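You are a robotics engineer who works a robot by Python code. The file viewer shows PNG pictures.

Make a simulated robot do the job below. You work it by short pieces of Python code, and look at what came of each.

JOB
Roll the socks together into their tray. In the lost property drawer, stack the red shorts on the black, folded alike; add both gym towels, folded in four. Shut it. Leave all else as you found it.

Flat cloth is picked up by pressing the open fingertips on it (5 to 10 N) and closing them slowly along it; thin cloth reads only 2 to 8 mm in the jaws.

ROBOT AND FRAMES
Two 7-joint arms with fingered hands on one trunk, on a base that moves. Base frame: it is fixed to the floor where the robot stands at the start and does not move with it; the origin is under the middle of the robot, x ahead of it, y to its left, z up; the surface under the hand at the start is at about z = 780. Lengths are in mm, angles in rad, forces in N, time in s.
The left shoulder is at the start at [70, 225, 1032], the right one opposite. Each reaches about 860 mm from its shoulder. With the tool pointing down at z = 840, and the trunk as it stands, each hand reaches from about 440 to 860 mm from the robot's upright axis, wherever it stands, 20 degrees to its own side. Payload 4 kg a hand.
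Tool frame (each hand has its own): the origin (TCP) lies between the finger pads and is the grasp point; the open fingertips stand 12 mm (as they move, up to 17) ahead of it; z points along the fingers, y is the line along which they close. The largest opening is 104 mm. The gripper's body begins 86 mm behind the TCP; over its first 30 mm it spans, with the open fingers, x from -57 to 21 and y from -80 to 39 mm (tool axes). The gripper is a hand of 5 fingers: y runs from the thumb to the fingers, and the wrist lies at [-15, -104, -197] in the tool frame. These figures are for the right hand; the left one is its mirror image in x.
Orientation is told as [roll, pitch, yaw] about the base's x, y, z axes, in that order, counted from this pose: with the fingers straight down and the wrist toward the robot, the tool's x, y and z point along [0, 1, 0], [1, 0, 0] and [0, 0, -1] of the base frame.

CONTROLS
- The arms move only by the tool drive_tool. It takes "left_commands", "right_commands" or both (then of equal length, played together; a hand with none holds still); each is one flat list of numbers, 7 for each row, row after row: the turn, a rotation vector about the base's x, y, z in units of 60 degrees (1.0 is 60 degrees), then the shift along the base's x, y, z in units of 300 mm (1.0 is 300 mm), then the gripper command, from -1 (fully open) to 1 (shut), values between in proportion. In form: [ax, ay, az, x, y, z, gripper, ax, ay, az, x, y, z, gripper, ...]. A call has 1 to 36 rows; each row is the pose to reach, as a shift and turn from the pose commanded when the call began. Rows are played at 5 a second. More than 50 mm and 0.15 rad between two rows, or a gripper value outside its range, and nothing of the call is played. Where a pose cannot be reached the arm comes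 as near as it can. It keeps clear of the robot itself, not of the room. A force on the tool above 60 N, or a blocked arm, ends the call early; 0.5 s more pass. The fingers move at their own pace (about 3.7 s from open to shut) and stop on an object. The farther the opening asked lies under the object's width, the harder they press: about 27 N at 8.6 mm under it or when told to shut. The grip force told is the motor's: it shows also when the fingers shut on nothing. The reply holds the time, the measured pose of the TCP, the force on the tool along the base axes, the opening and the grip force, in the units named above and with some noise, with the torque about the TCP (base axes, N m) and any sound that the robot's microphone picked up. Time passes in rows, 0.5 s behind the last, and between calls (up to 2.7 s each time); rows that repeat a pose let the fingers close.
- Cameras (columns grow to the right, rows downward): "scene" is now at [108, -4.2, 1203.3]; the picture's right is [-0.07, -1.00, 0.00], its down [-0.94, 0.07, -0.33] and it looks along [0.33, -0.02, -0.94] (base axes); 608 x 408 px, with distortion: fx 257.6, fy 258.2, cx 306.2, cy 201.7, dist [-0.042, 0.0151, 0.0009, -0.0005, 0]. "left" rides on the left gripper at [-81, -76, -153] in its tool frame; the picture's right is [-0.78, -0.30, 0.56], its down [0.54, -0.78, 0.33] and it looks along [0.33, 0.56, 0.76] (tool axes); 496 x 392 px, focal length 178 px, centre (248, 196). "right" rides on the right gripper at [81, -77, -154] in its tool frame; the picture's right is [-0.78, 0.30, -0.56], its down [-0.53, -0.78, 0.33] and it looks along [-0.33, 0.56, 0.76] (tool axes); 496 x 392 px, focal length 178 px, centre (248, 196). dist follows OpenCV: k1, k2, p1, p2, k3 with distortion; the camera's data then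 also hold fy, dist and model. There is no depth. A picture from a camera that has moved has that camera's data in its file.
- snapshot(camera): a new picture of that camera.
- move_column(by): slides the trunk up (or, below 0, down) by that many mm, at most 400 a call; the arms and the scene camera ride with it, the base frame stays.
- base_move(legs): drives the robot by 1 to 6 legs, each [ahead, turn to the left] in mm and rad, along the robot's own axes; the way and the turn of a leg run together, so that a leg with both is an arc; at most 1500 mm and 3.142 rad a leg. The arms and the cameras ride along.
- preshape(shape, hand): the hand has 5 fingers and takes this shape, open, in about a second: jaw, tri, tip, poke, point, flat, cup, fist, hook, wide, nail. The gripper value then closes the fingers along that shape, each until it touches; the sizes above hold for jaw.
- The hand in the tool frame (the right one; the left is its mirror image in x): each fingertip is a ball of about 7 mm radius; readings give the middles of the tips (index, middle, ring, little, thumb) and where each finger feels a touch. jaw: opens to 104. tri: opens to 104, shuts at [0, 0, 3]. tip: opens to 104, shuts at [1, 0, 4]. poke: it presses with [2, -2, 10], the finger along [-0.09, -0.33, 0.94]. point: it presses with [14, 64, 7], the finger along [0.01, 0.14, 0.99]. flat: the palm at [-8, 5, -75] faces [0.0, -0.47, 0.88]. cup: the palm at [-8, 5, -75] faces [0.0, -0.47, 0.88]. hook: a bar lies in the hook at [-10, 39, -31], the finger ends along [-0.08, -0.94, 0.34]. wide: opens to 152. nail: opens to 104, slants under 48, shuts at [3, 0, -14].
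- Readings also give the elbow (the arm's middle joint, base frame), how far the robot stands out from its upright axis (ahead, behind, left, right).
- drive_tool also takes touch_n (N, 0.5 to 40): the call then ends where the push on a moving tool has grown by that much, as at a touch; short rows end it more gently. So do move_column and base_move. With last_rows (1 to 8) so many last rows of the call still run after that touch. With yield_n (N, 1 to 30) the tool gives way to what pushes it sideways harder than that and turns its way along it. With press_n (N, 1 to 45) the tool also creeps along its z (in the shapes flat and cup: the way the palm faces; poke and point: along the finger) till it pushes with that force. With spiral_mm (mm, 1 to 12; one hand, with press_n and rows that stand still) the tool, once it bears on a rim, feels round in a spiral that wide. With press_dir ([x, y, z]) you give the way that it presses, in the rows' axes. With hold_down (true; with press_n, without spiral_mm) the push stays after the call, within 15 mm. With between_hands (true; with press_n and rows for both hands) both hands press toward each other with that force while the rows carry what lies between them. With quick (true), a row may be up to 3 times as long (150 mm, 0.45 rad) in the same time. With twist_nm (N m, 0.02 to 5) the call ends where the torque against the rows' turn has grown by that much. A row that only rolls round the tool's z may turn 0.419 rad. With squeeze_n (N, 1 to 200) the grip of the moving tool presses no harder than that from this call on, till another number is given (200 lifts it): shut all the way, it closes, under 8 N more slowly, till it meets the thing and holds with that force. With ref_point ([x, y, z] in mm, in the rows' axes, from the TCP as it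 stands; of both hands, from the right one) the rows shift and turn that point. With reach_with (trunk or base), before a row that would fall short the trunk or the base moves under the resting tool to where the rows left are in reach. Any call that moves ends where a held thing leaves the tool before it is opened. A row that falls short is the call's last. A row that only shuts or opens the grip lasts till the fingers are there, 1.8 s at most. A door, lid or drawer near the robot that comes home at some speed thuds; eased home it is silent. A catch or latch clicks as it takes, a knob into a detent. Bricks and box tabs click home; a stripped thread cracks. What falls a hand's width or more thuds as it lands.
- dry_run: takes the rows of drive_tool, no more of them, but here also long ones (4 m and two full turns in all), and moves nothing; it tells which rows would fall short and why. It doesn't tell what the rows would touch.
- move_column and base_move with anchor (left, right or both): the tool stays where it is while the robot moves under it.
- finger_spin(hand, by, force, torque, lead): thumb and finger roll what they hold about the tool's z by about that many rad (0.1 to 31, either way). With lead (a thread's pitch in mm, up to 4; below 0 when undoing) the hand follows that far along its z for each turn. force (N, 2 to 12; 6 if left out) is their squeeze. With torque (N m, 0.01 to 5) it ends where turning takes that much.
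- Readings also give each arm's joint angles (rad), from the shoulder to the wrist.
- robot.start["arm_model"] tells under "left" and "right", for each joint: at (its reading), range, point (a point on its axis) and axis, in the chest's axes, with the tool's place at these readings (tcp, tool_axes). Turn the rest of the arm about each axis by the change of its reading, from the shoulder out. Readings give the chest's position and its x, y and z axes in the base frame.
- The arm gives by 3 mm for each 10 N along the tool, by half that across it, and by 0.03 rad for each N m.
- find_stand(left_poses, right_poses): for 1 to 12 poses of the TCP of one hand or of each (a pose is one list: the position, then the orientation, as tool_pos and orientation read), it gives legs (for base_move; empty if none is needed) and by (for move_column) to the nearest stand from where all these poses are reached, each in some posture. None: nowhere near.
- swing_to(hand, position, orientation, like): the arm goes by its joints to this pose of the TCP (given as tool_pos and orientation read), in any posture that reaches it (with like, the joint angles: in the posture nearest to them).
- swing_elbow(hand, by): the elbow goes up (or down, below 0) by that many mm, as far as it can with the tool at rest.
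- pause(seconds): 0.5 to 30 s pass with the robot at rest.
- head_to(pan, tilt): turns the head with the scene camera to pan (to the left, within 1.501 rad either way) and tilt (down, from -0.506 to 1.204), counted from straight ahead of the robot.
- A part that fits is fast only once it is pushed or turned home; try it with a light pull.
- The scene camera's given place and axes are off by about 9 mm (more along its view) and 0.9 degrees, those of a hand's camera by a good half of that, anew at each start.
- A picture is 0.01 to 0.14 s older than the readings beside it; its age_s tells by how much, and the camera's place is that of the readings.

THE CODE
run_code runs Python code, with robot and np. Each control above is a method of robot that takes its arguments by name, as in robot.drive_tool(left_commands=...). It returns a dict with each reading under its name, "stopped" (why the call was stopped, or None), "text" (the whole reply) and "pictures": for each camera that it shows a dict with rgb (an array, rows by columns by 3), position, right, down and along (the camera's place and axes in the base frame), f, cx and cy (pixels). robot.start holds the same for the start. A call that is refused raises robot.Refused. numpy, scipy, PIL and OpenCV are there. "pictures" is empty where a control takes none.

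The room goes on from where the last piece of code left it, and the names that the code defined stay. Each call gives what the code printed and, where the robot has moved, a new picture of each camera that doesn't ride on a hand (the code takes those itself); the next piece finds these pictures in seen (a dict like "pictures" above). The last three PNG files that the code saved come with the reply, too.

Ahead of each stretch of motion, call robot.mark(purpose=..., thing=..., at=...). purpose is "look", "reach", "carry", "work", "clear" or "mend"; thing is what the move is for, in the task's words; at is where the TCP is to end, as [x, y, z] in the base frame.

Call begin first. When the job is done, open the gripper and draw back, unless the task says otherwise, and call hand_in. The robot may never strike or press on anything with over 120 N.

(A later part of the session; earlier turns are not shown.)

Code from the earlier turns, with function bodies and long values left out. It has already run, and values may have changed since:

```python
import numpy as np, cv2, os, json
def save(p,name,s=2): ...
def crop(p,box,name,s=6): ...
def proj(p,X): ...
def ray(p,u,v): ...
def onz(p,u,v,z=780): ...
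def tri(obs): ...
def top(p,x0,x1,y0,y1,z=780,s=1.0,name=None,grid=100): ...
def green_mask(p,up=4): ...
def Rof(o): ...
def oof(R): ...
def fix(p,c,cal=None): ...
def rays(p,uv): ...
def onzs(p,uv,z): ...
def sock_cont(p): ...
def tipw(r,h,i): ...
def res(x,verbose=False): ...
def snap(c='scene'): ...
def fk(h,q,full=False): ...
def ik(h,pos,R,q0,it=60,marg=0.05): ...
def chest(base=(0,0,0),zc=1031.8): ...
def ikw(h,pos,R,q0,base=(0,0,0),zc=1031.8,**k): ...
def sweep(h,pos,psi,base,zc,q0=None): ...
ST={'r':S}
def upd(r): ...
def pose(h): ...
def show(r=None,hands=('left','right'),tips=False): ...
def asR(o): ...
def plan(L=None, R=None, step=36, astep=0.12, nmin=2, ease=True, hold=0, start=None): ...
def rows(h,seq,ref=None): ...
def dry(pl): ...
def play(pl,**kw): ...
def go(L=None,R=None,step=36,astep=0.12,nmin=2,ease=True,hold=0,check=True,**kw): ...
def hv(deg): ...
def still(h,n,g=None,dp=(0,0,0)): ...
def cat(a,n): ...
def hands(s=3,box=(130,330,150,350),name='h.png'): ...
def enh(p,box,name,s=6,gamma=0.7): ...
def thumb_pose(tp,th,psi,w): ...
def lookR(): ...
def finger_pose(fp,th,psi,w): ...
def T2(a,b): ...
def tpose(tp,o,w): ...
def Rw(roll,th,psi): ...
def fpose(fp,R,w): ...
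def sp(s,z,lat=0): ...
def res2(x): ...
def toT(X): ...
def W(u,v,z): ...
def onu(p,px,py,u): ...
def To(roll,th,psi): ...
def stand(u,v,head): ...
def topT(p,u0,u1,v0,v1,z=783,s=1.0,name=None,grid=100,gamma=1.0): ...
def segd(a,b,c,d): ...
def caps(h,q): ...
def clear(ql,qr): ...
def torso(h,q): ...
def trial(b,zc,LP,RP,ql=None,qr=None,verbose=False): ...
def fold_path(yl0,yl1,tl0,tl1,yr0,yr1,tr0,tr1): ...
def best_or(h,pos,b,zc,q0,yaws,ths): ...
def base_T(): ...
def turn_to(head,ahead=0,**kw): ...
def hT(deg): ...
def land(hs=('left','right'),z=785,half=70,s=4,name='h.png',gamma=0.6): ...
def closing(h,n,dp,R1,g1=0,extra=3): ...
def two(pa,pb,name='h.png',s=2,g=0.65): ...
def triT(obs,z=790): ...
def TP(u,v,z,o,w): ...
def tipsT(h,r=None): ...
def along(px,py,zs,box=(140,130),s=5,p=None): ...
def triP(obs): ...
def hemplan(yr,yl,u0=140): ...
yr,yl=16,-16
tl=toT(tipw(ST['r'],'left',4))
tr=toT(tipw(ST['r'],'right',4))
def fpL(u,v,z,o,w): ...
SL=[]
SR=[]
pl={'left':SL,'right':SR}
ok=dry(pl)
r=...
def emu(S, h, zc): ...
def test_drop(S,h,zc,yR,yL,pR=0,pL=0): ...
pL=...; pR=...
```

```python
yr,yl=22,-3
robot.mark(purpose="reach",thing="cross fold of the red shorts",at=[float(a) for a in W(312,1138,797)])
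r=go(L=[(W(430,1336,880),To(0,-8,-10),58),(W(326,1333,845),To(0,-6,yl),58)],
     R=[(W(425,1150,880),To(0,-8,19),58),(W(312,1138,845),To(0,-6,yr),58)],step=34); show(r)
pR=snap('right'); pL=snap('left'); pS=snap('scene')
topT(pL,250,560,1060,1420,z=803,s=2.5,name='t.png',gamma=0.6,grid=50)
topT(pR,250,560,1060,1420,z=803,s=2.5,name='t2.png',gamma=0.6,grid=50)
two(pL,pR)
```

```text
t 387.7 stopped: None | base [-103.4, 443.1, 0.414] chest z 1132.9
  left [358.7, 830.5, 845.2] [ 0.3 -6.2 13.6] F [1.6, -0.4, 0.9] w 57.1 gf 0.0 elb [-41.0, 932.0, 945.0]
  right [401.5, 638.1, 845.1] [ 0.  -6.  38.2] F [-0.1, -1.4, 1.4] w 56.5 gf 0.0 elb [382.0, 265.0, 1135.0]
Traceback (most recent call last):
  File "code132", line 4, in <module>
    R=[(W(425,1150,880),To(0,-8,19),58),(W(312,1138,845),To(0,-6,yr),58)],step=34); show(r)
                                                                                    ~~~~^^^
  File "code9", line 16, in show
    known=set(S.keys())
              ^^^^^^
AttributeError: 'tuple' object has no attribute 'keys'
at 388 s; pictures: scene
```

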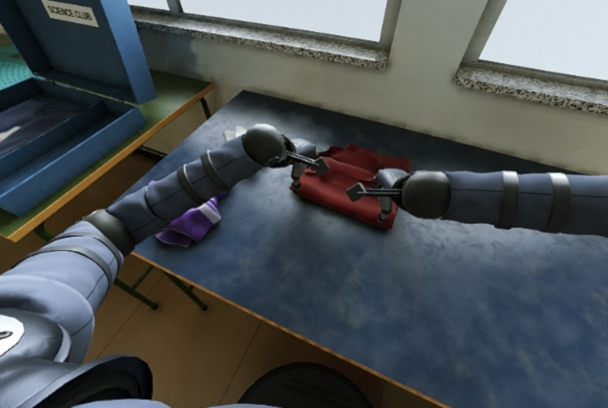

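```python
S=robot.start
show(ST['r'])
pR=snap('right'); pL=snap('left'); pS=snap('scene')
topT(pL,250,560,1060,1420,z=803,s=2.5,name='t.png',gamma=0.6,grid=50)
topT(pR,250,560,1060,1420,z=803,s=2.5,name='t2.png',gamma=0.6,grid=50)
two(pL,pR)
print(np.round(toT(np.array(pL['position']))),np.round(toT(np.array(pR['position']))))
```

```text
t 387.7 stopped: None | base [-103.4, 443.1, 0.414] chest z 1132.9
  left [358.7, 830.5, 845.2] [ 0.3 -6.2 13.6] F [1.6, -0.4, 0.9] w 57.1 gf 0.0 elb [-41.0, 932.0, 945.0]
  right [401.5, 638.1, 845.1] [ 0.  -6.  38.2] F [-0.1, -1.4, 1.4] w 56.5 gf 0.0 elb [382.0, 265.0, 1135.0]
  * left joints allow a turn about the tool's z of [3.491, -1.047]
  * right joints allow a turn about the tool's z of [2.094, -0.698]
[ 223. 1249. 1000.] [ 202. 1185.  989.]
at 388 s; pictures: t.png, t2.png, h.png
```

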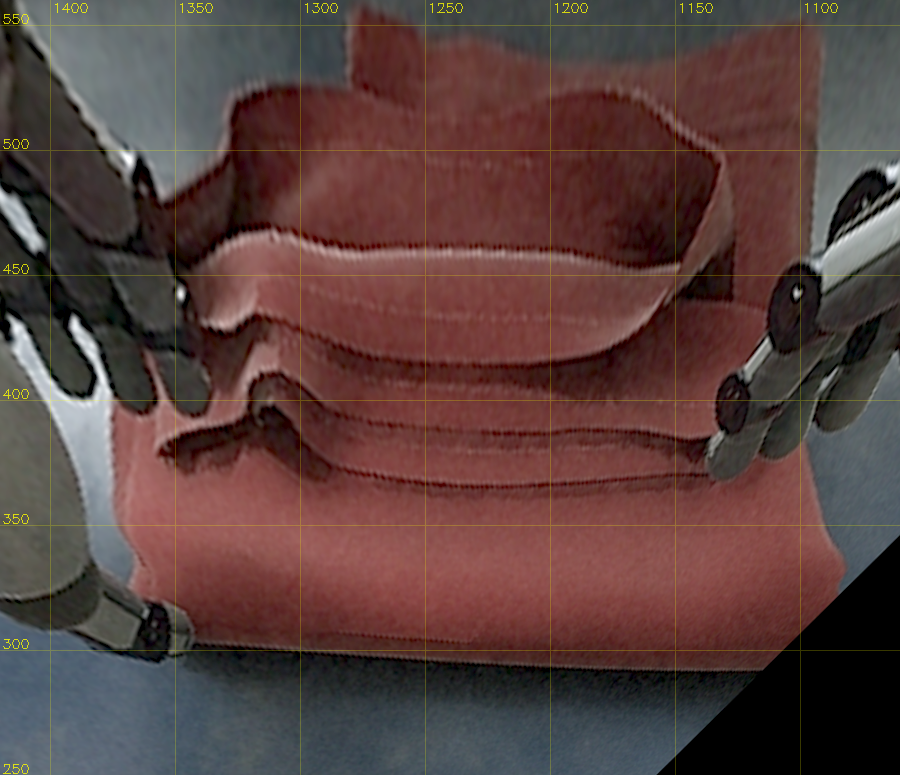

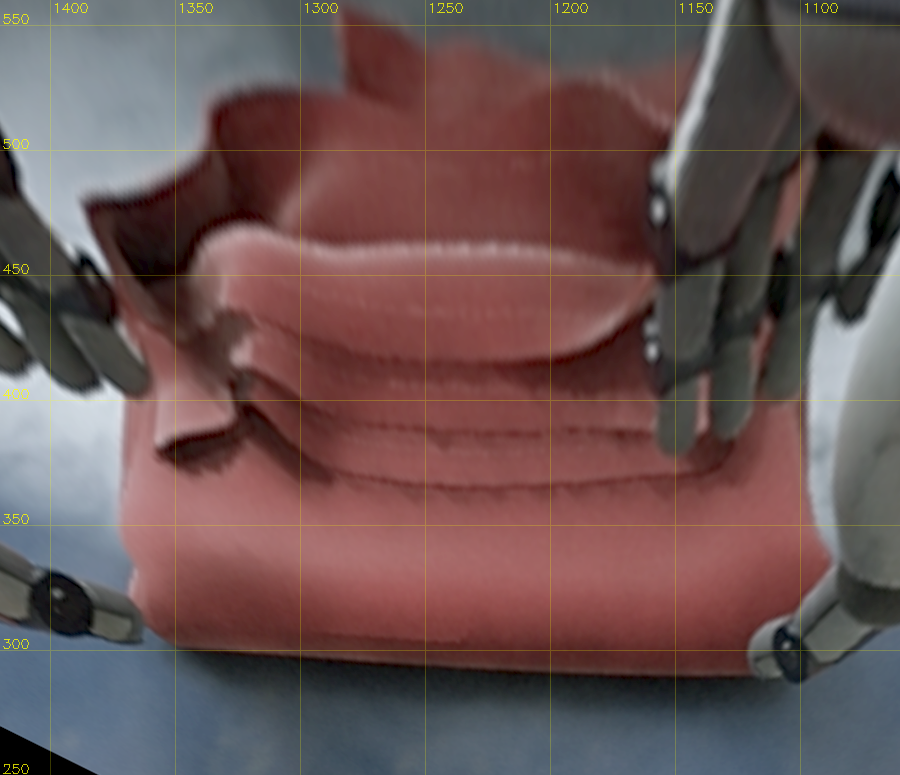

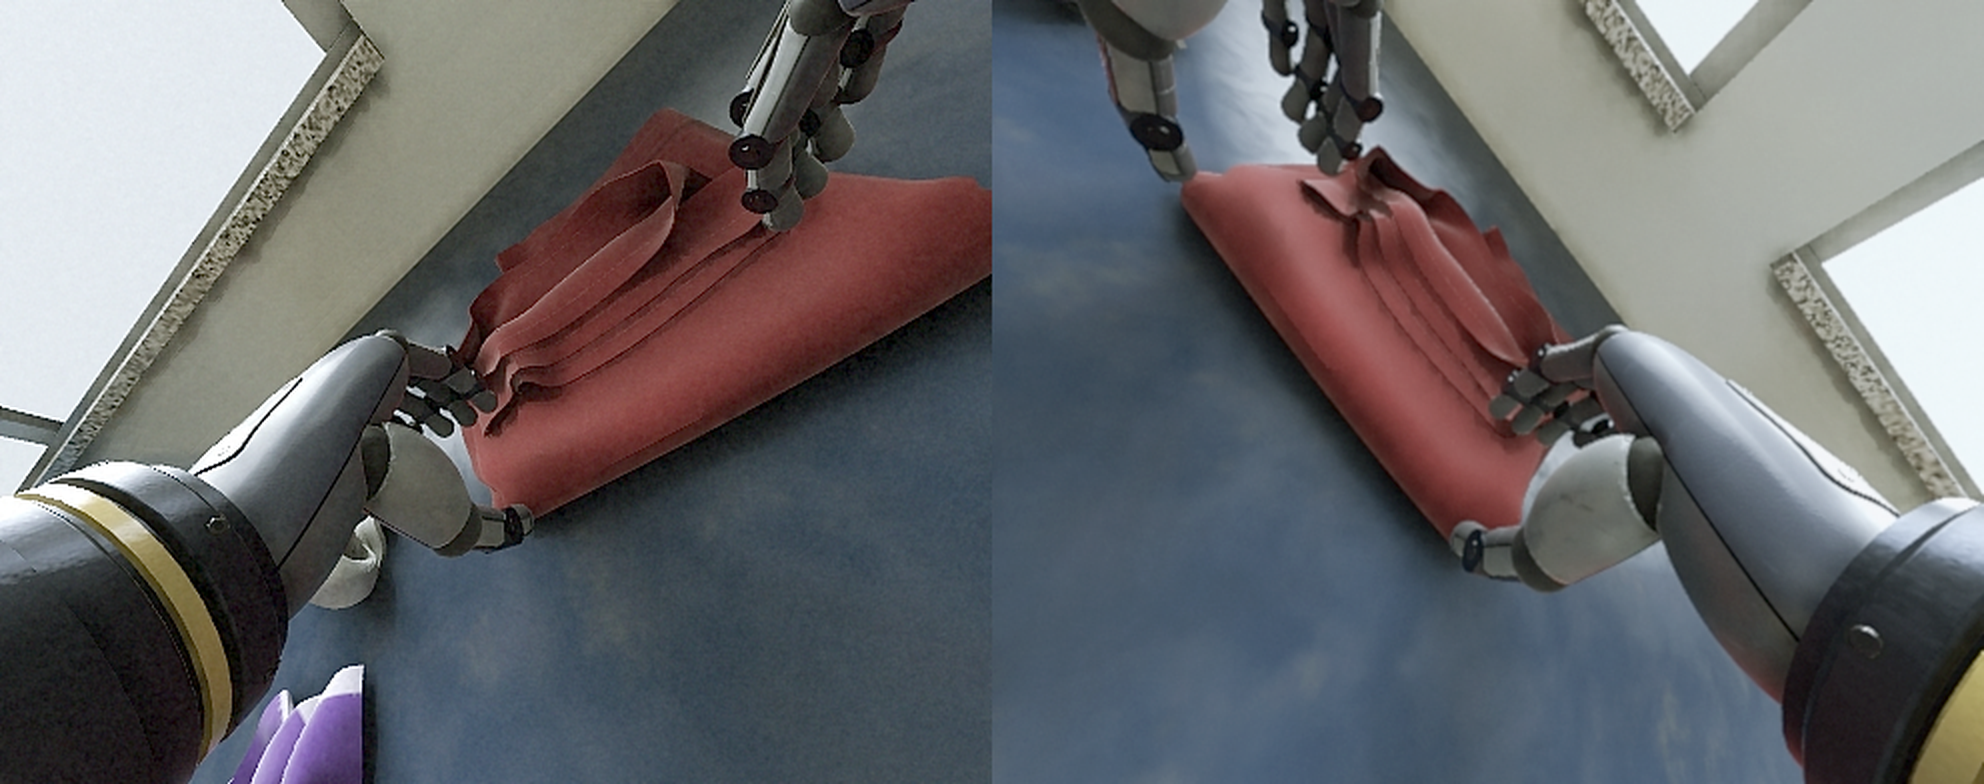

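```python
r=go(L=[(W(321,1331,806),To(0,-6,yl),58),(W(320,1331,797.5),To(0,-6,yl),58)],
     R=[(W(310,1139,806),To(0,-6,yr),58),(W(309,1139,797.5),To(0,-6,yr),58)],step=14); show(r)
print(tipsT('left')); print(tipsT('right'))
print([l for l in r['text'].split('\n') if 'touch' in l])
hands(4,(130,330,150,350))
```

```text
t 389.1 stopped: None | base [-103.4, 443.1, 0.414] chest z 1132.9
  left [353.4, 825.1, 797.6] [-0.4 -6.  13.6] F [1.0, -0.9, 3.0] w 57.1 gf 0.0 elb [-56.0, 923.0, 927.0]
  right [398.6, 639.3, 798.0] [ 0.  -5.9 38.8] F [-1.1, -1.0, 3.0] w 56.5 gf 0.1 elb [380.0, 271.0, 1101.0]
  * left joints allow a turn about the tool's z of [3.491, -1.222]
  * right joints allow a turn about the tool's z of [2.094, -0.873]
[[355.2, 1321.9, 798.0], [355.9, 1339.7, 797.7], [356.2, 1355.4, 800.6], [358.0, 1371.5, 813.8], [283.9, 1332.2, 790.7]]
[[339.7, 1158.6, 797.1], [347.8, 1142.5, 797.8], [353.2, 1127.4, 801.9], [359.1, 1113.2, 814.4], [276.0, 1125.7, 791.6]]
[]
at 389 s; pictures: scene, h.png
```

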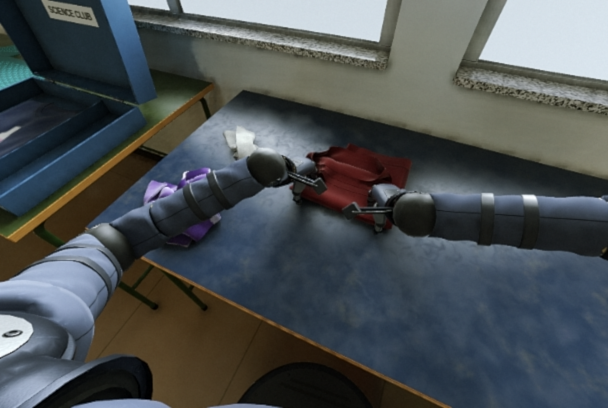

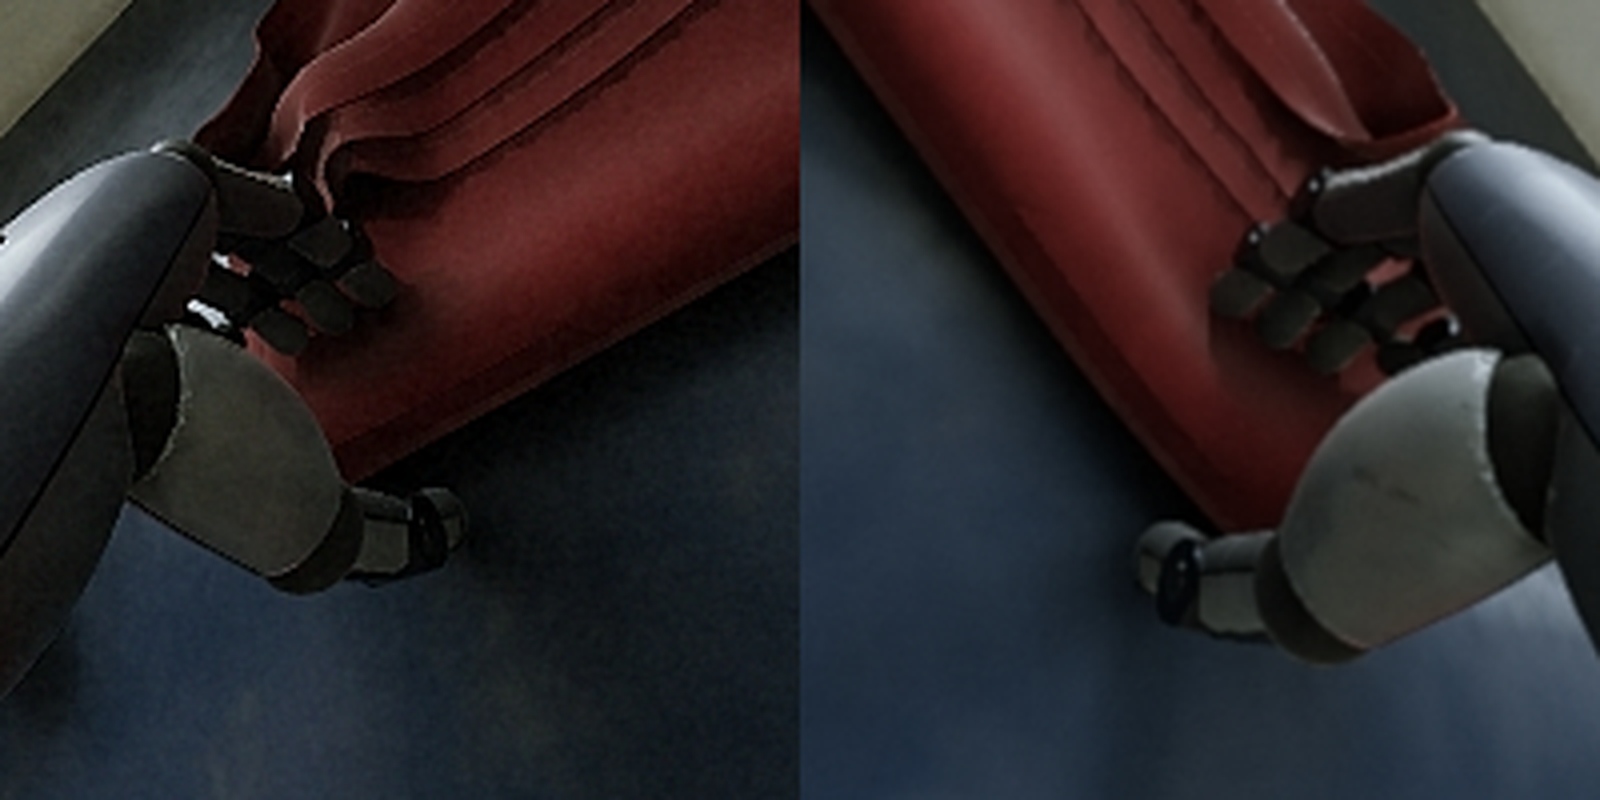

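```python
robot.mark(purpose="carry",thing="red shorts onto the black shorts in the drawer",at=[float(a) for a in W(-285,752,690)])
r=play({'left':closing('left',12,20*hT(yl)+np.array([0,0,-1.5]),To(0,-10,yl)),'right':closing('right',12,20*hT(yr)+np.array([0,0,-1.5]),To(0,-10,yr))},press_n=6,squeeze_n=18); show(r,tips=True)
print(tipsT('left')); print(tipsT('right'))
hands(4,(130,330,150,350))
```

```text
t 392.6 stopped: None | base [-103.4, 443.1, 0.414] chest z 1132.9
  left [372.3, 829.0, 797.9] [  0.2 -10.1  13.2] F [0.4, -2.5, 6.3] w 14.8 gf 17.8 elb [-51.0, 918.0, 923.0]
    tips [[-6.3, 15.6, 3.4], [10.6, 14.1, 3.0], [28.3, 11.7, 0.7], [43.4, 12.5, -11.5], [-2.2, -5.3, -0.9]] q [0.632, 0.654, -0.822, 1.827, 0.394, -1.117, 0.702]
  right [412.7, 652.4, 799.0] [  0.  -10.3  38.8] F [-2.0, -0.1, 5.9] w 2.9 gf 18.3 elb [379.0, 274.0, 1091.0]
    tips [[7.0, 5.8, 3.7], [-10.8, 5.7, 3.9], [-27.6, 1.6, 0.6], [-43.5, 2.1, -13.3], [0.3, -15.4, 3.6]] q [1.459, 0.438, -1.943, 1.824, 0.447, -1.04, 1.607]
  * left_mean force [-0.49, -2.18, 6.75]
  * right_mean force [-1.99, -0.43, 6.27]
  * left joints allow a turn about the tool's z of [3.491, -1.745]
  * right joints allow a turn about the tool's z of [2.094, -1.047]
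[[354.1, 1321.4, 797.3], [353.5, 1338.4, 797.4], [351.8, 1356.2, 799.3], [351.4, 1371.4, 811.5], [333.0, 1326.8, 797.9]]
[[330.0, 1156.8, 796.4], [336.7, 1140.3, 796.2], [338.7, 1123.0, 798.7], [342.9, 1107.5, 812.5], [313.2, 1142.7, 792.7]]
at 393 s; pictures: scene, h.png
```

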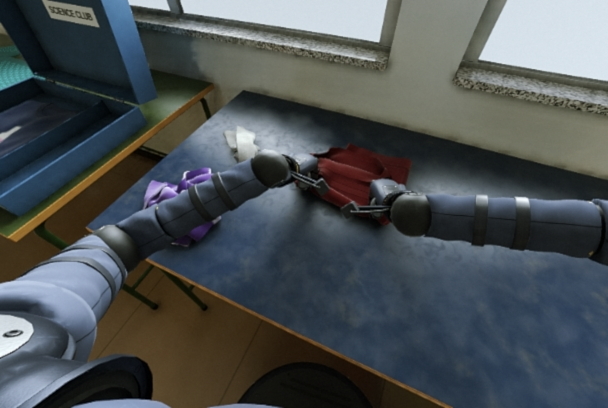

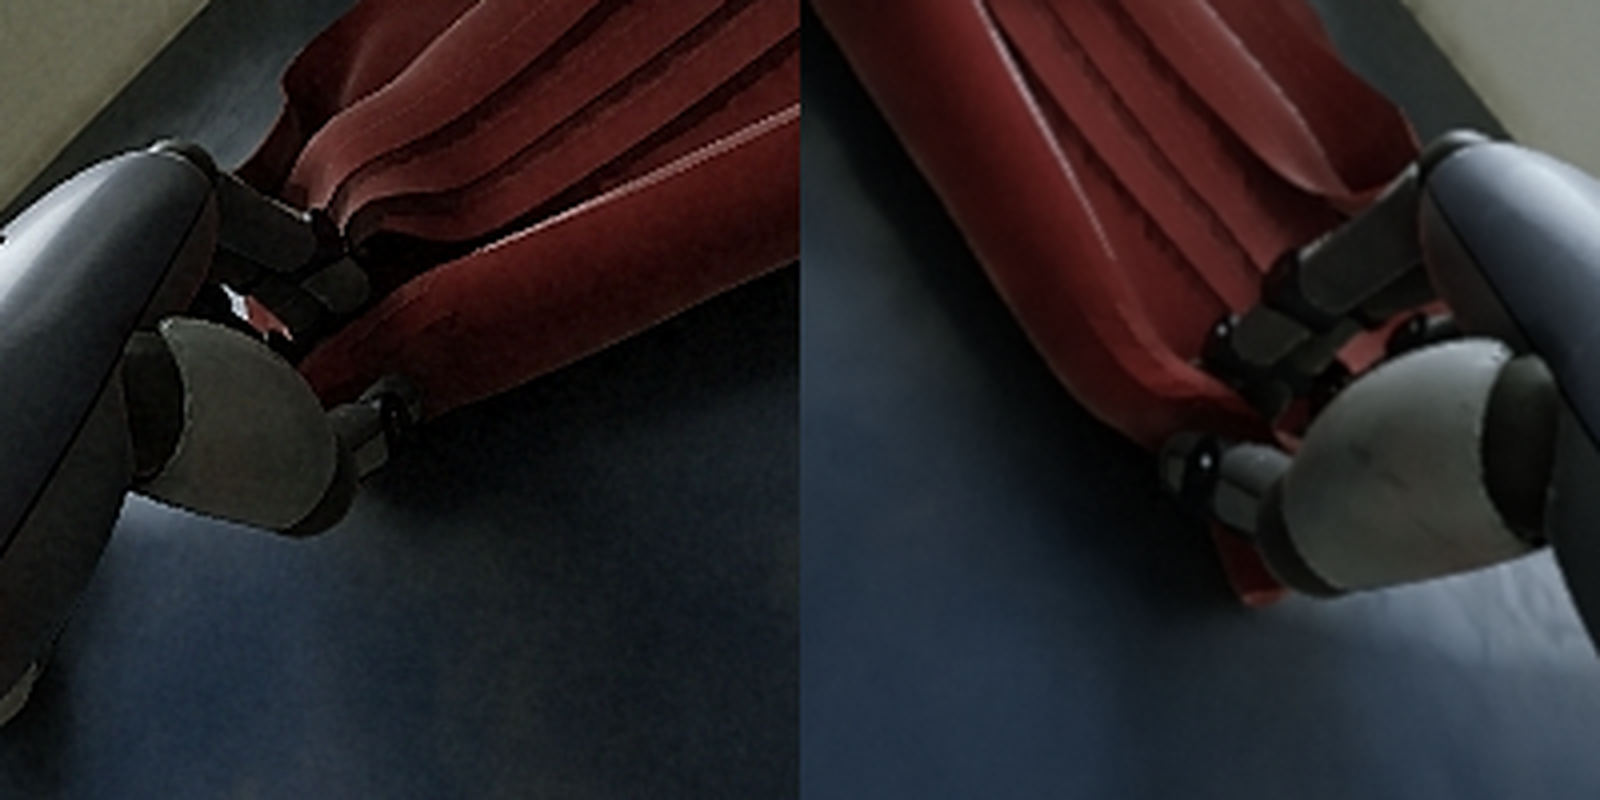

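```python
r=go(L=[(W(343,1330,830),To(0,-10,yl),0),(W(365,1332,900),To(0,-10,yl),0)],
     R=[(W(330,1144,830),To(0,-10,yr),0),(W(358,1141,900),To(0,-10,yr),0)],step=18); show(r,tips=True)
pR=snap('right'); pL=snap('left'); two(pL,pR)
pS=snap('scene'); enh(pS,(220,80,470,300),'s.png',4,0.65)
```

```text
t 395.5 stopped: None | base [-103.4, 443.1, 0.414] chest z 1132.7
  left [397.6, 837.7, 894.8] [-0.3 -9.5 13.6] F [3.1, -7.2, -0.2] w 8.7 gf 17.5 elb [-7.0, 927.0, 957.0]
    tips [[-5.9, 13.3, 4.6], [10.6, 11.3, 3.8], [28.0, 8.9, 1.4], [42.9, 9.2, -11.5], [-2.9, -5.5, 0.9]] q [0.834, 0.616, -0.759, 1.826, 0.562, -1.321, 0.632]
  right [444.0, 656.3, 895.9] [ 0.3 -9.7 38.6] F [-2.3, 5.4, -0.6] w 0.0 gf 18.0 elb [381.0, 261.0, 1154.0]
    tips [[3.3, 6.0, 4.4], [-11.1, 3.7, 4.1], [-27.2, 0.9, 0.7], [-43.5, 2.1, -13.3], [1.3, -12.9, 3.7]] q [1.66, 0.485, -1.866, 1.833, 0.742, -1.028, 1.431]
  * left joints allow a turn about the tool's z of [3.316, -2.443]
  * right joints allow a turn about the tool's z of [2.269, -0.698]
at 396 s; pictures: scene, h.png, s.png
```

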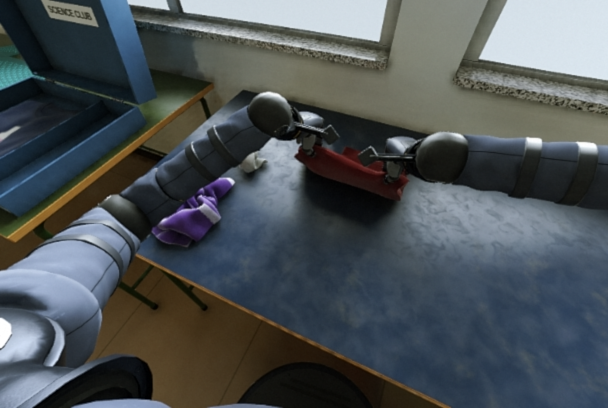

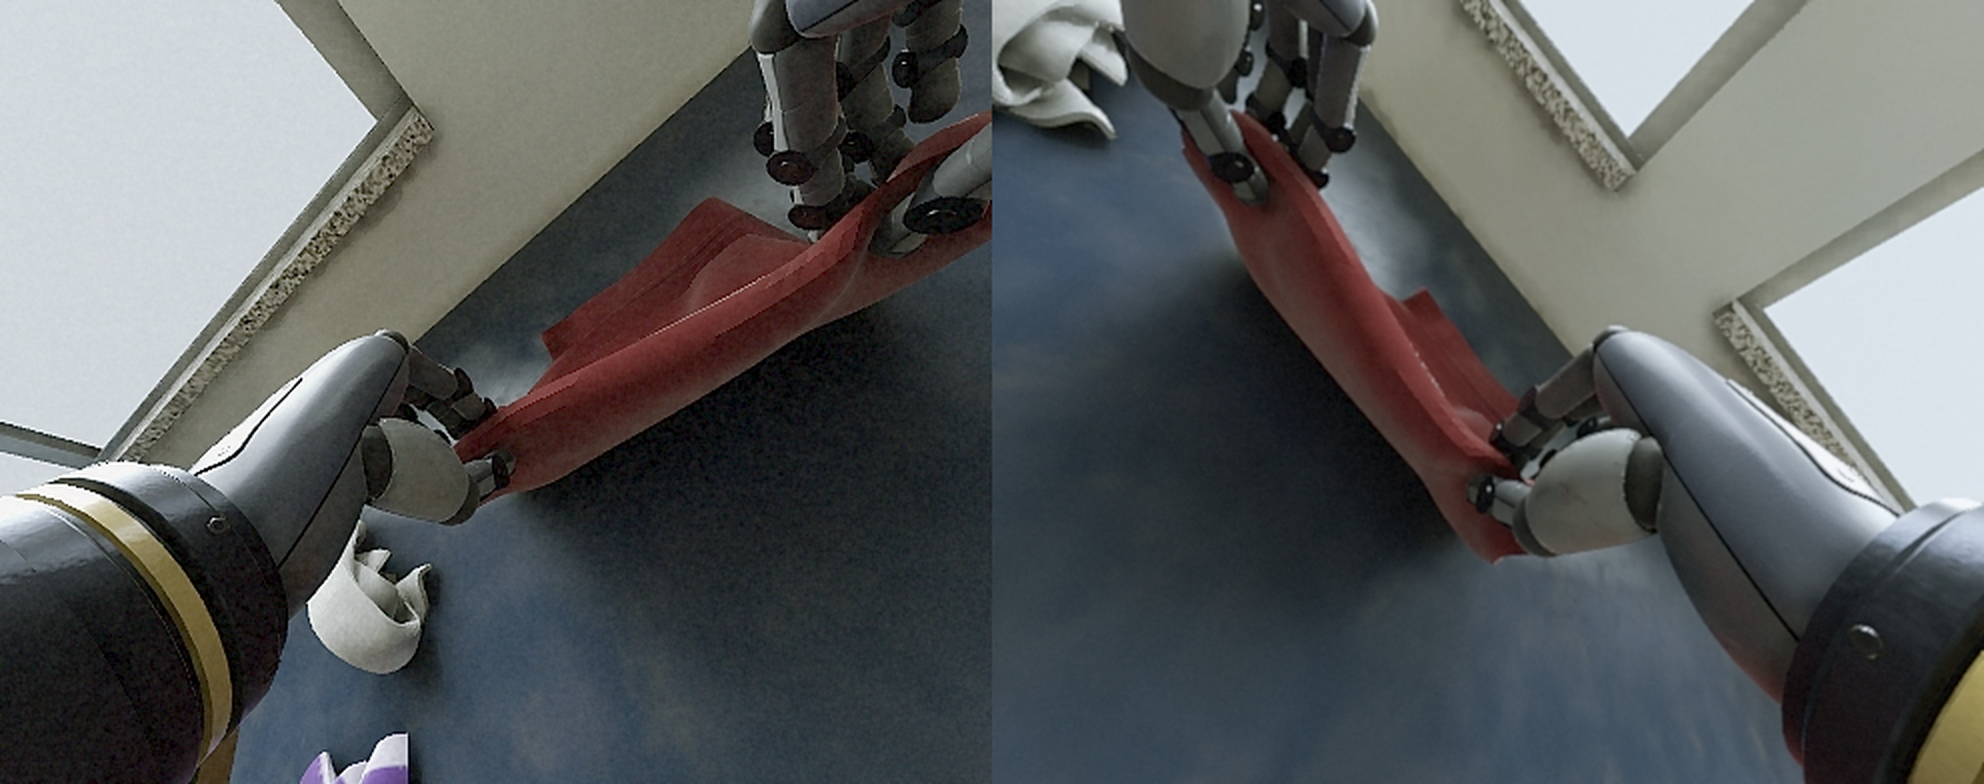

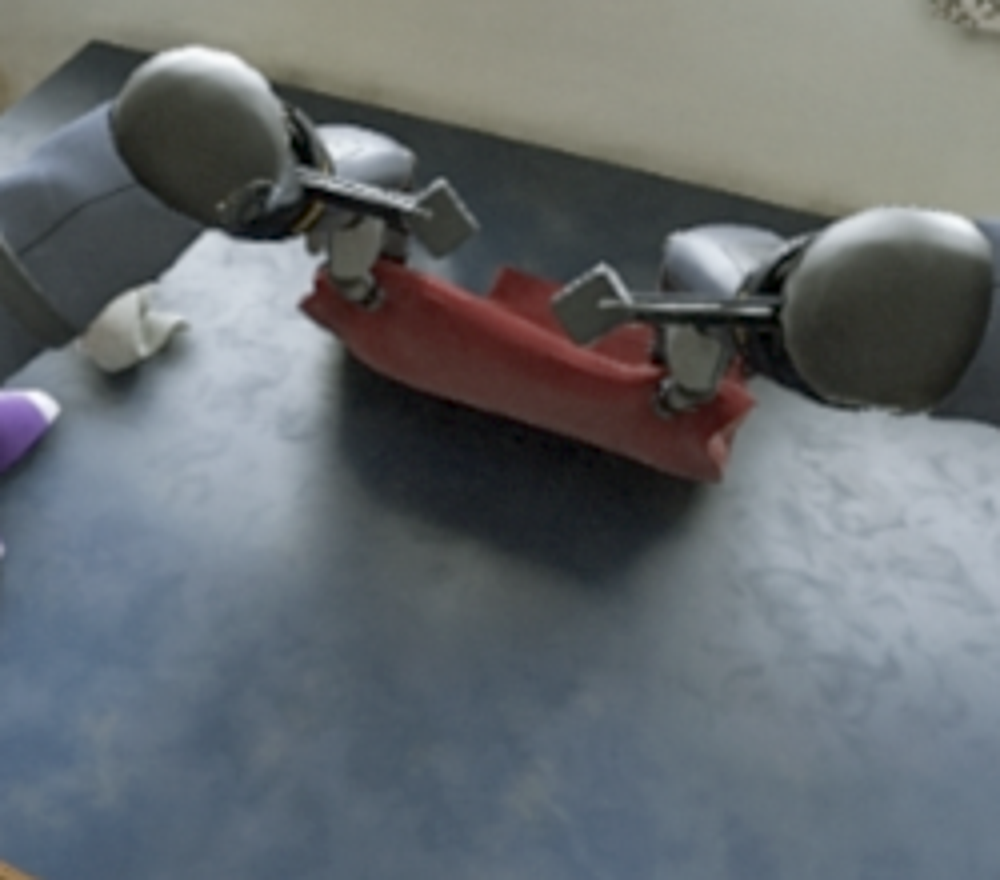

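```python
r=go(L=[(W(366,1327,912),To(0,-10,yl),0),(W(375,1327,985),To(0,-11,yl),0),(W(350,1327,1060),To(0,-12,yl),0)],
     R=[(W(360,1145,912),To(0,-10,yr),0),(W(369,1145,985),To(0,-11,yr),0),(W(344,1145,1060),To(0,-12,yr),0)],step=22); show(r,tips=True)
pR=snap('right'); pL=snap('left'); two(pL,pR)
pS=snap('scene'); enh(pS,(200,30,500,300),'s.png',4,0.65)
```

```text
t 398.5 stopped: None | base [-103.4, 443.1, 0.414] chest z 1132.1
  left [384.6, 832.8, 1059.6] [  0.1 -12.   13.9] F [1.7, -3.8, -0.2] w 7.2 gf 17.6 elb [41.0, 939.0, 1030.0]
    tips [[-5.9, 13.3, 4.6], [10.9, 12.6, 4.0], [28.8, 8.7, 1.4], [42.3, 6.6, -11.7], [-2.5, -4.9, 0.9]] q [1.147, 0.581, -0.663, 1.885, 0.745, -1.644, 0.625]
  right [432.0, 653.4, 1059.7] [  0.1 -12.   38.4] F [-0.4, 2.2, -2.0] w 0.0 gf 18.0 elb [364.0, 243.0, 1239.0]
    tips [[3.3, 6.0, 4.4], [-11.1, 3.7, 4.1], [-27.2, 0.9, 0.7], [-43.5, 2.1, -13.3], [1.3, -12.9, 3.7]] q [1.946, 0.515, -1.707, 1.873, 1.093, -1.169, 1.265]
  * left joints allow a turn about the tool's z of [3.316, -2.618]
  * right joints allow a turn about the tool's z of [2.618, -3.491]
at 400 s; pictures: scene, h.png, s.png
```

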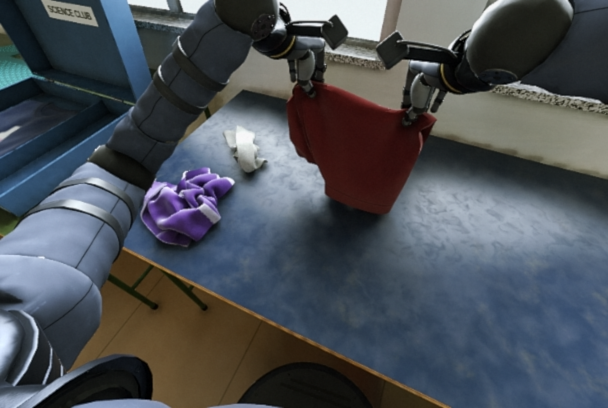

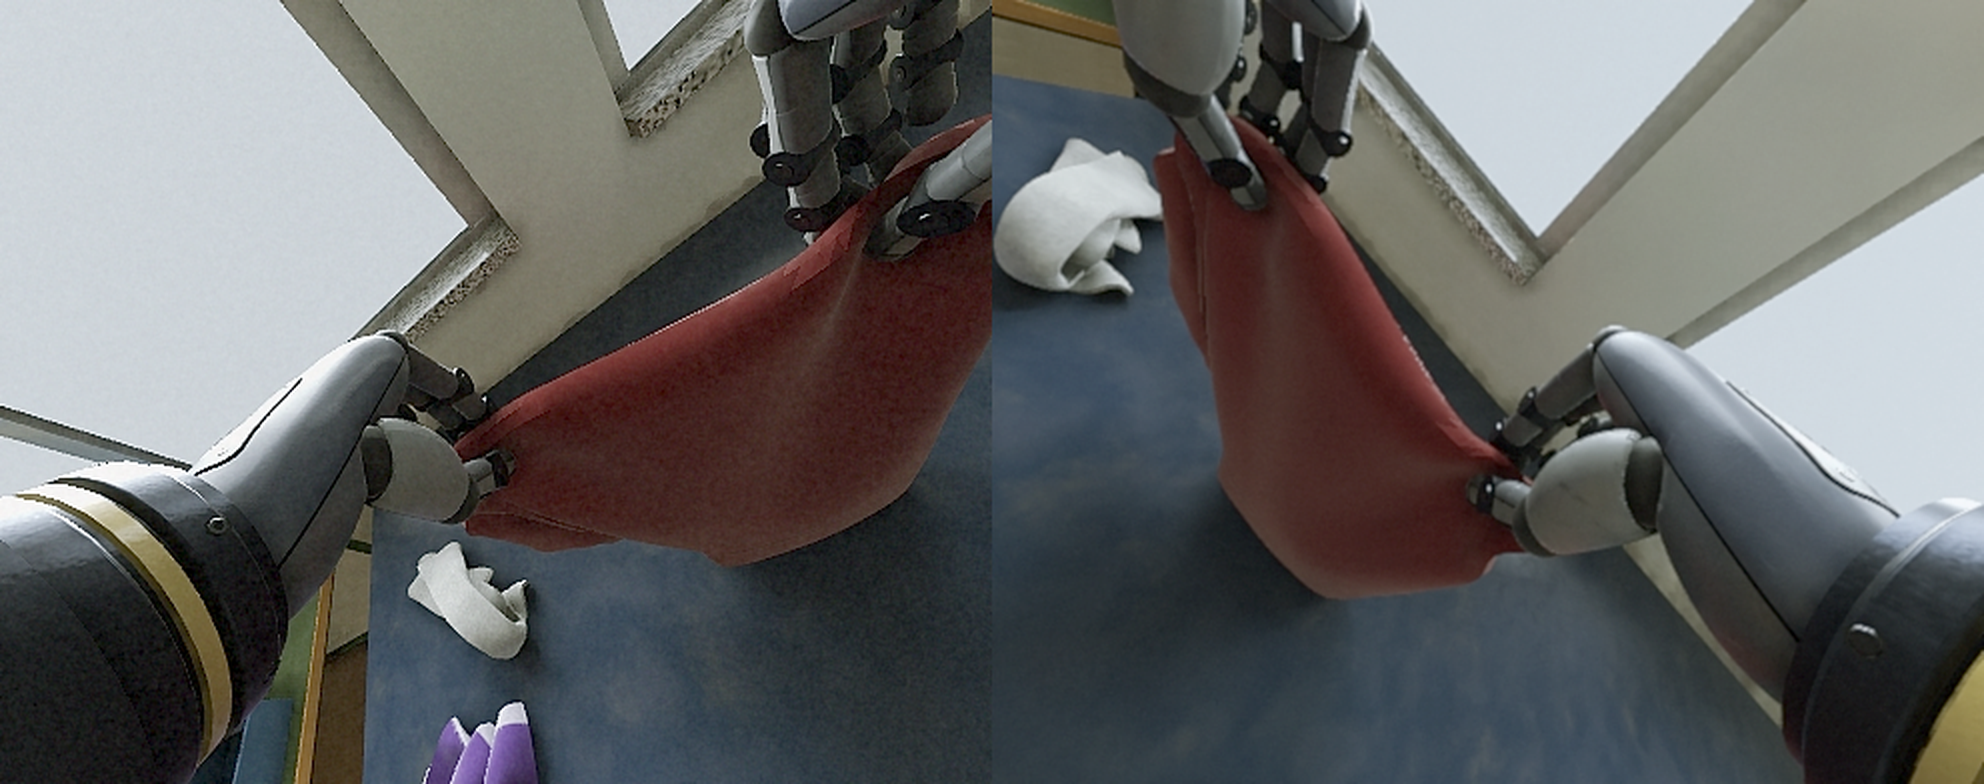

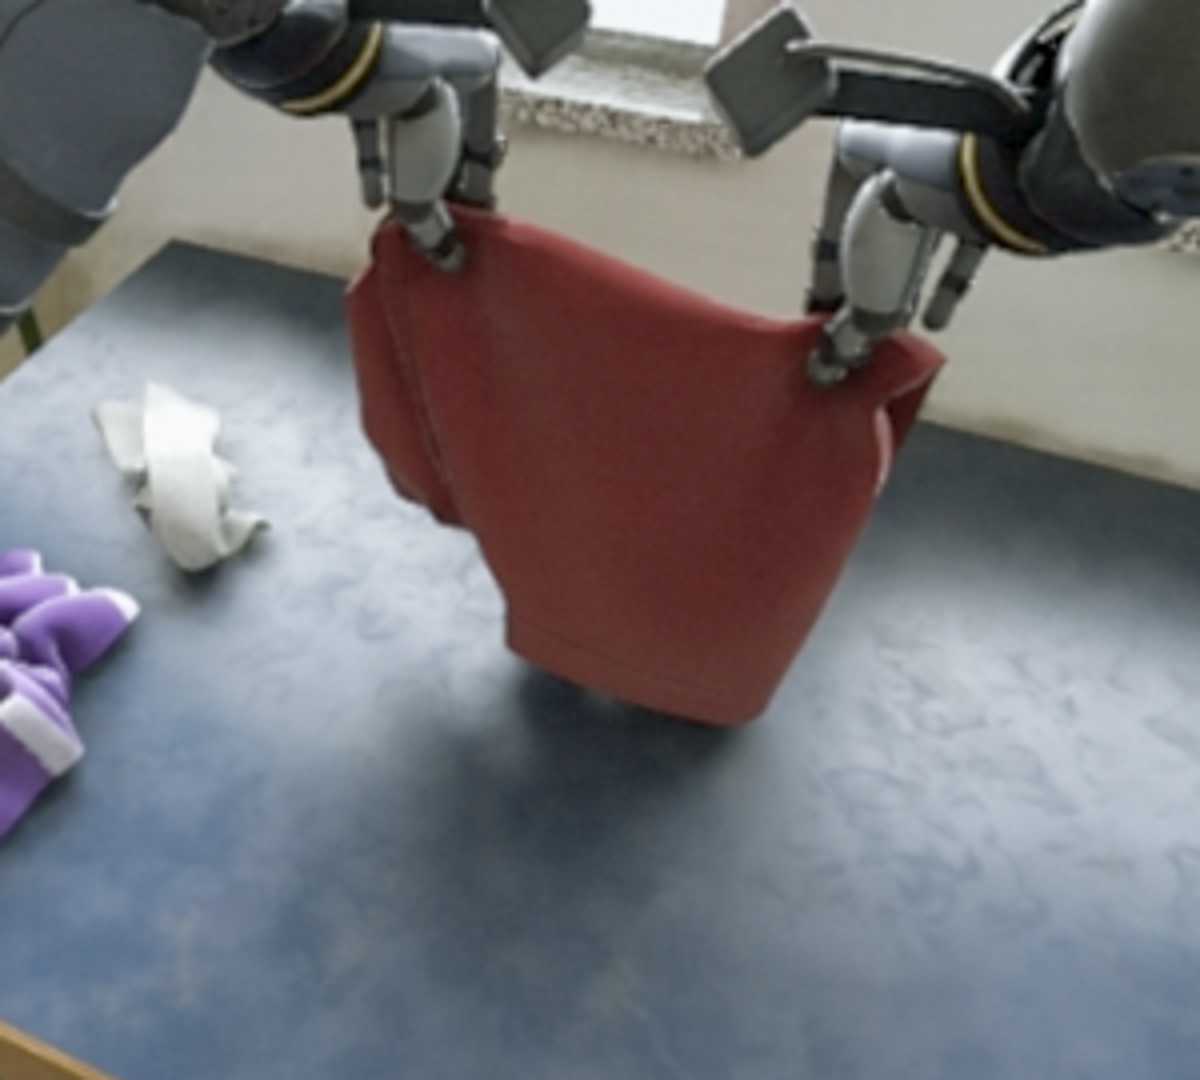

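```python
print('waist corner',triP([(pL,(0,0),2,(722,566)),(pS,(200,30),4,(505,645)),(pR,(0,0),2,(1220-992,478))]))
print('waist fold corner',triP([(pL,(0,0),2,(912,483)),(pS,(200,30),4,(760,720)),(pR,(0,0),2,(1330-992,598))]))
print('fold end R',triP([(pS,(200,30),4,(945,360)),(pR,(0,0),2,(1520-992,553))]))
def rotpair(c0,c1,a0,a1,d,yR0,yR1,yL0,yL1,pR0,pR1,pL0,pL1,n):
    # pair of hands, centre c (u,v,z), a = heading of the pair (0: left hand at +v), d = spacing
    L=[];R=[]
    for i in range(1,n+1):
        s=i/n; s=s*s*(3-2*s)*0.6+0.4*s
        c=np.array(c0)*(1-s)+np.array(c1)*s; a=np.radians(a0+(a1-a0)*s)
        e=np.array([-np.sin(a),np.cos(a),0])*d/2
        L.append((W(*(c+e)),To(0,pL0+(pL1-pL0)*s,yL0+(yL1-yL0)*s),0))
        R.append((W(*(c-e)),To(0,pR0+(pR1-pR0)*s,yR0+(yR1-yR0)*s),0))
    return {'left':L,'right':R}
bu,bv,bh=base_T(); HD=-86
dh=bh-HD
def toNow(u,v):
    a=np.radians(dh); d=np.array([u-bu,v-bv]); d=np.array([[np.cos(a),-np.sin(a)],[np.sin(a),np.cos(a)]])@d
    return (bu+d[0],bv+d[1])
c1=toNow(-90,655); print(c1,dh)
pl=rotpair((347,1236,1060),(c1[0],c1[1],1060),-2,-180+dh,178,22,-137+dh,-3,-170+dh,-12,0,-12,-5,22)
print(dry(pl))
```

```text
waist corner (array([ 314.6, 1269.6,  830.3]), [7.5, 0.7, 7.4])
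waist fold corner (array([ 314.5, 1122.6,  831.7]), [12.0, 12.7, 5.1])
fold end R (array([ 325.2, 1103.9, 1069.5]), [10.0, 10.0])
(np.float64(204.1096287284971), np.float64(1256.187769335922)) 93.1
(True, 22, ['every row is in reach'])
at 403 s; pictures: scene
```

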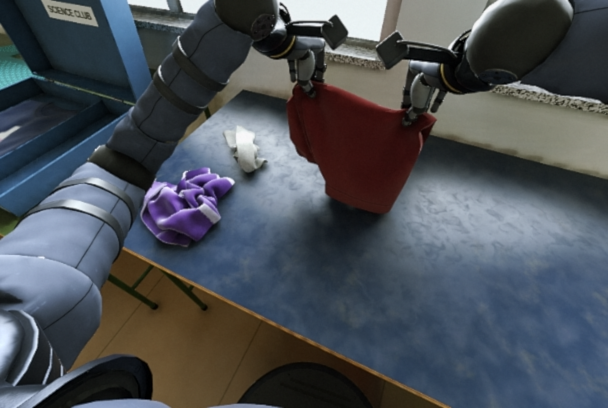

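```python
r=play(pl); show(r,tips=True)
pR=snap('right'); pL=snap('left'); two(pL,pR)
pS=snap('scene'); enh(pS,(130,30,430,330),'s.png',3,0.65)
```

```text
t 411.1 stopped: None | base [-103.4, 443.1, 0.414] chest z 1131.3
  left [346.7, 752.1, 1062.3] [  0.2  -5.4 -60.1] F [-0.3, -0.2, -0.6] w 6.7 gf 18.1 elb [73.0, 920.0, 1042.0]
    tips [[-5.9, 13.3, 4.6], [10.4, 10.6, 4.0], [28.1, 7.3, 0.6], [42.3, 6.6, -11.7], [-5.2, -6.0, 1.3]] q [1.211, 0.475, -0.583, 1.56, 1.581, -1.716, -0.513]
  right [180.6, 690.8, 1061.0] [ -0.3  -0.4 -27.3] F [1.3, -0.4, 0.0] w 0.0 gf 18.2 elb [240.0, 466.0, 1313.0]
    tips [[3.3, 6.0, 4.4], [-11.1, 3.7, 4.1], [-27.2, 0.9, 0.7], [-43.5, 2.1, -13.3], [0.2, -11.7, 3.3]] q [2.197, -0.272, -1.641, 1.576, 1.878, -1.932, 2.625]
  * left joints allow a turn about the tool's z of [1.571, -2.967]
  * right joints allow a turn about the tool's z of [0.0, -4.712]
at 412 s; pictures: scene, h.png, s.png
```

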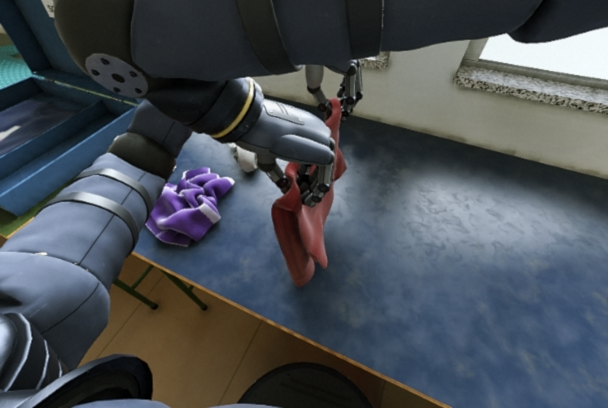

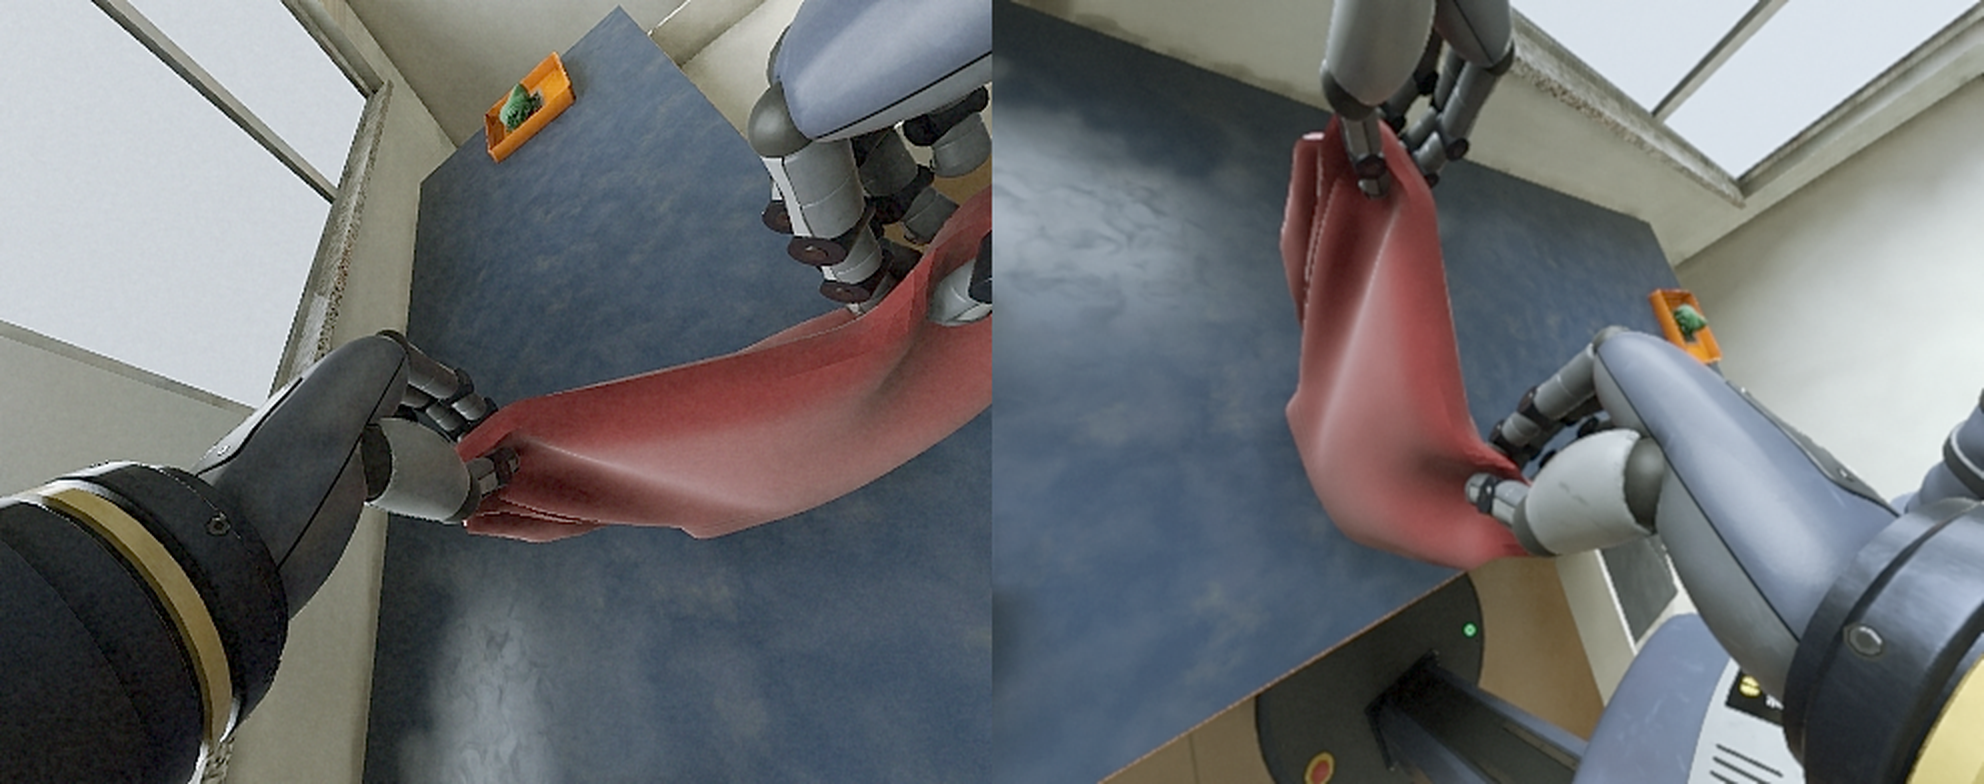

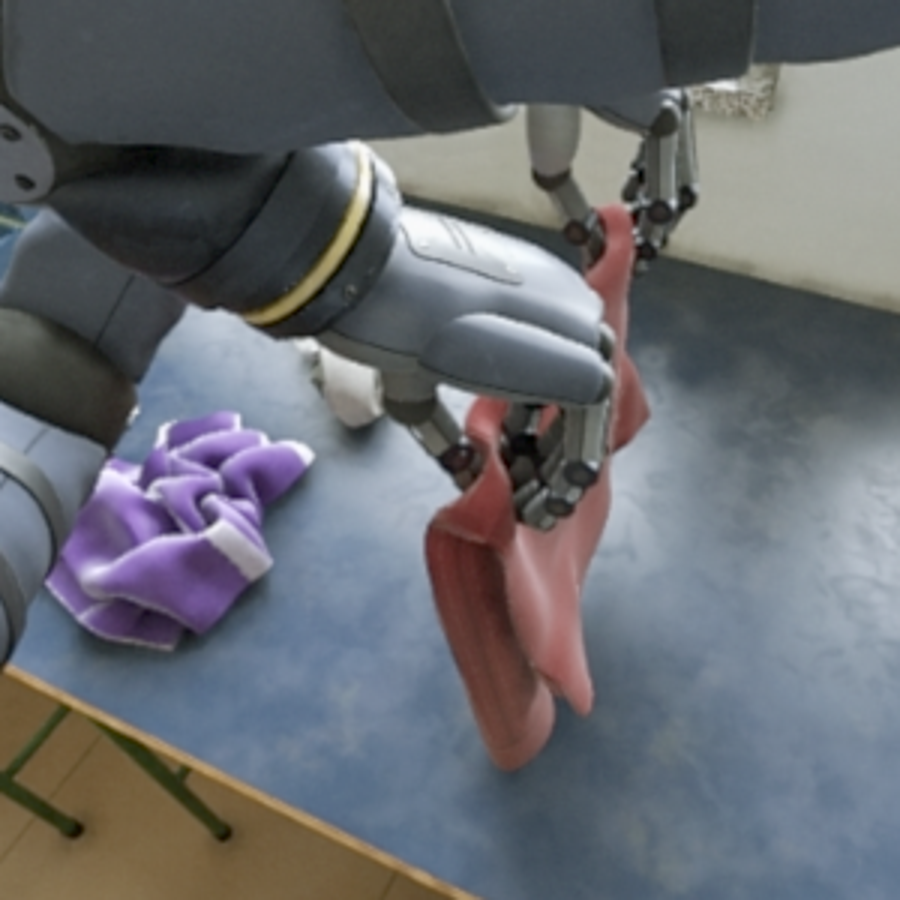

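```python
r=turn_to(HD); show(r); print(base_T())
r=robot.head_to(pan=0.0,tilt=1.1); upd(r)
print([np.round(toT(pose(h)[0])) for h in ('left','right')])
pS=snap('scene'); pR=snap('right'); pL=snap('left'); two(pL,pR)
topT(pS,-520,120,130,950,z=655,s=1.2,name='t.png',gamma=0.45)
```

```text
base (np.float64(-226.5), np.float64(1092.3), np.float64(-86.2)) None
t 416.6 stopped: None | base [-101.5, 440.9, -1.214] chest z 1131.3
  left [180.8, -26.9, 1061.7] [   0.    -5.3 -153.5] F [-0.6, 1.2, 0.5] w 6.7 gf 18.7 elb [363.0, 236.0, 1042.0]
  right [128.4, 142.4, 1060.6] [  -0.2   -0.4 -120.7] F [0.7, -1.2, 0.1] w 0.0 gf 18.3 elb [-100.0, 97.0, 1313.0]
(np.float64(-226.5), np.float64(1092.3), np.float64(-86.2))
[array([ -90.,  563., 1062.]), array([ -92.,  741., 1061.])]
at 419 s; pictures: scene, h.png, t.png
```

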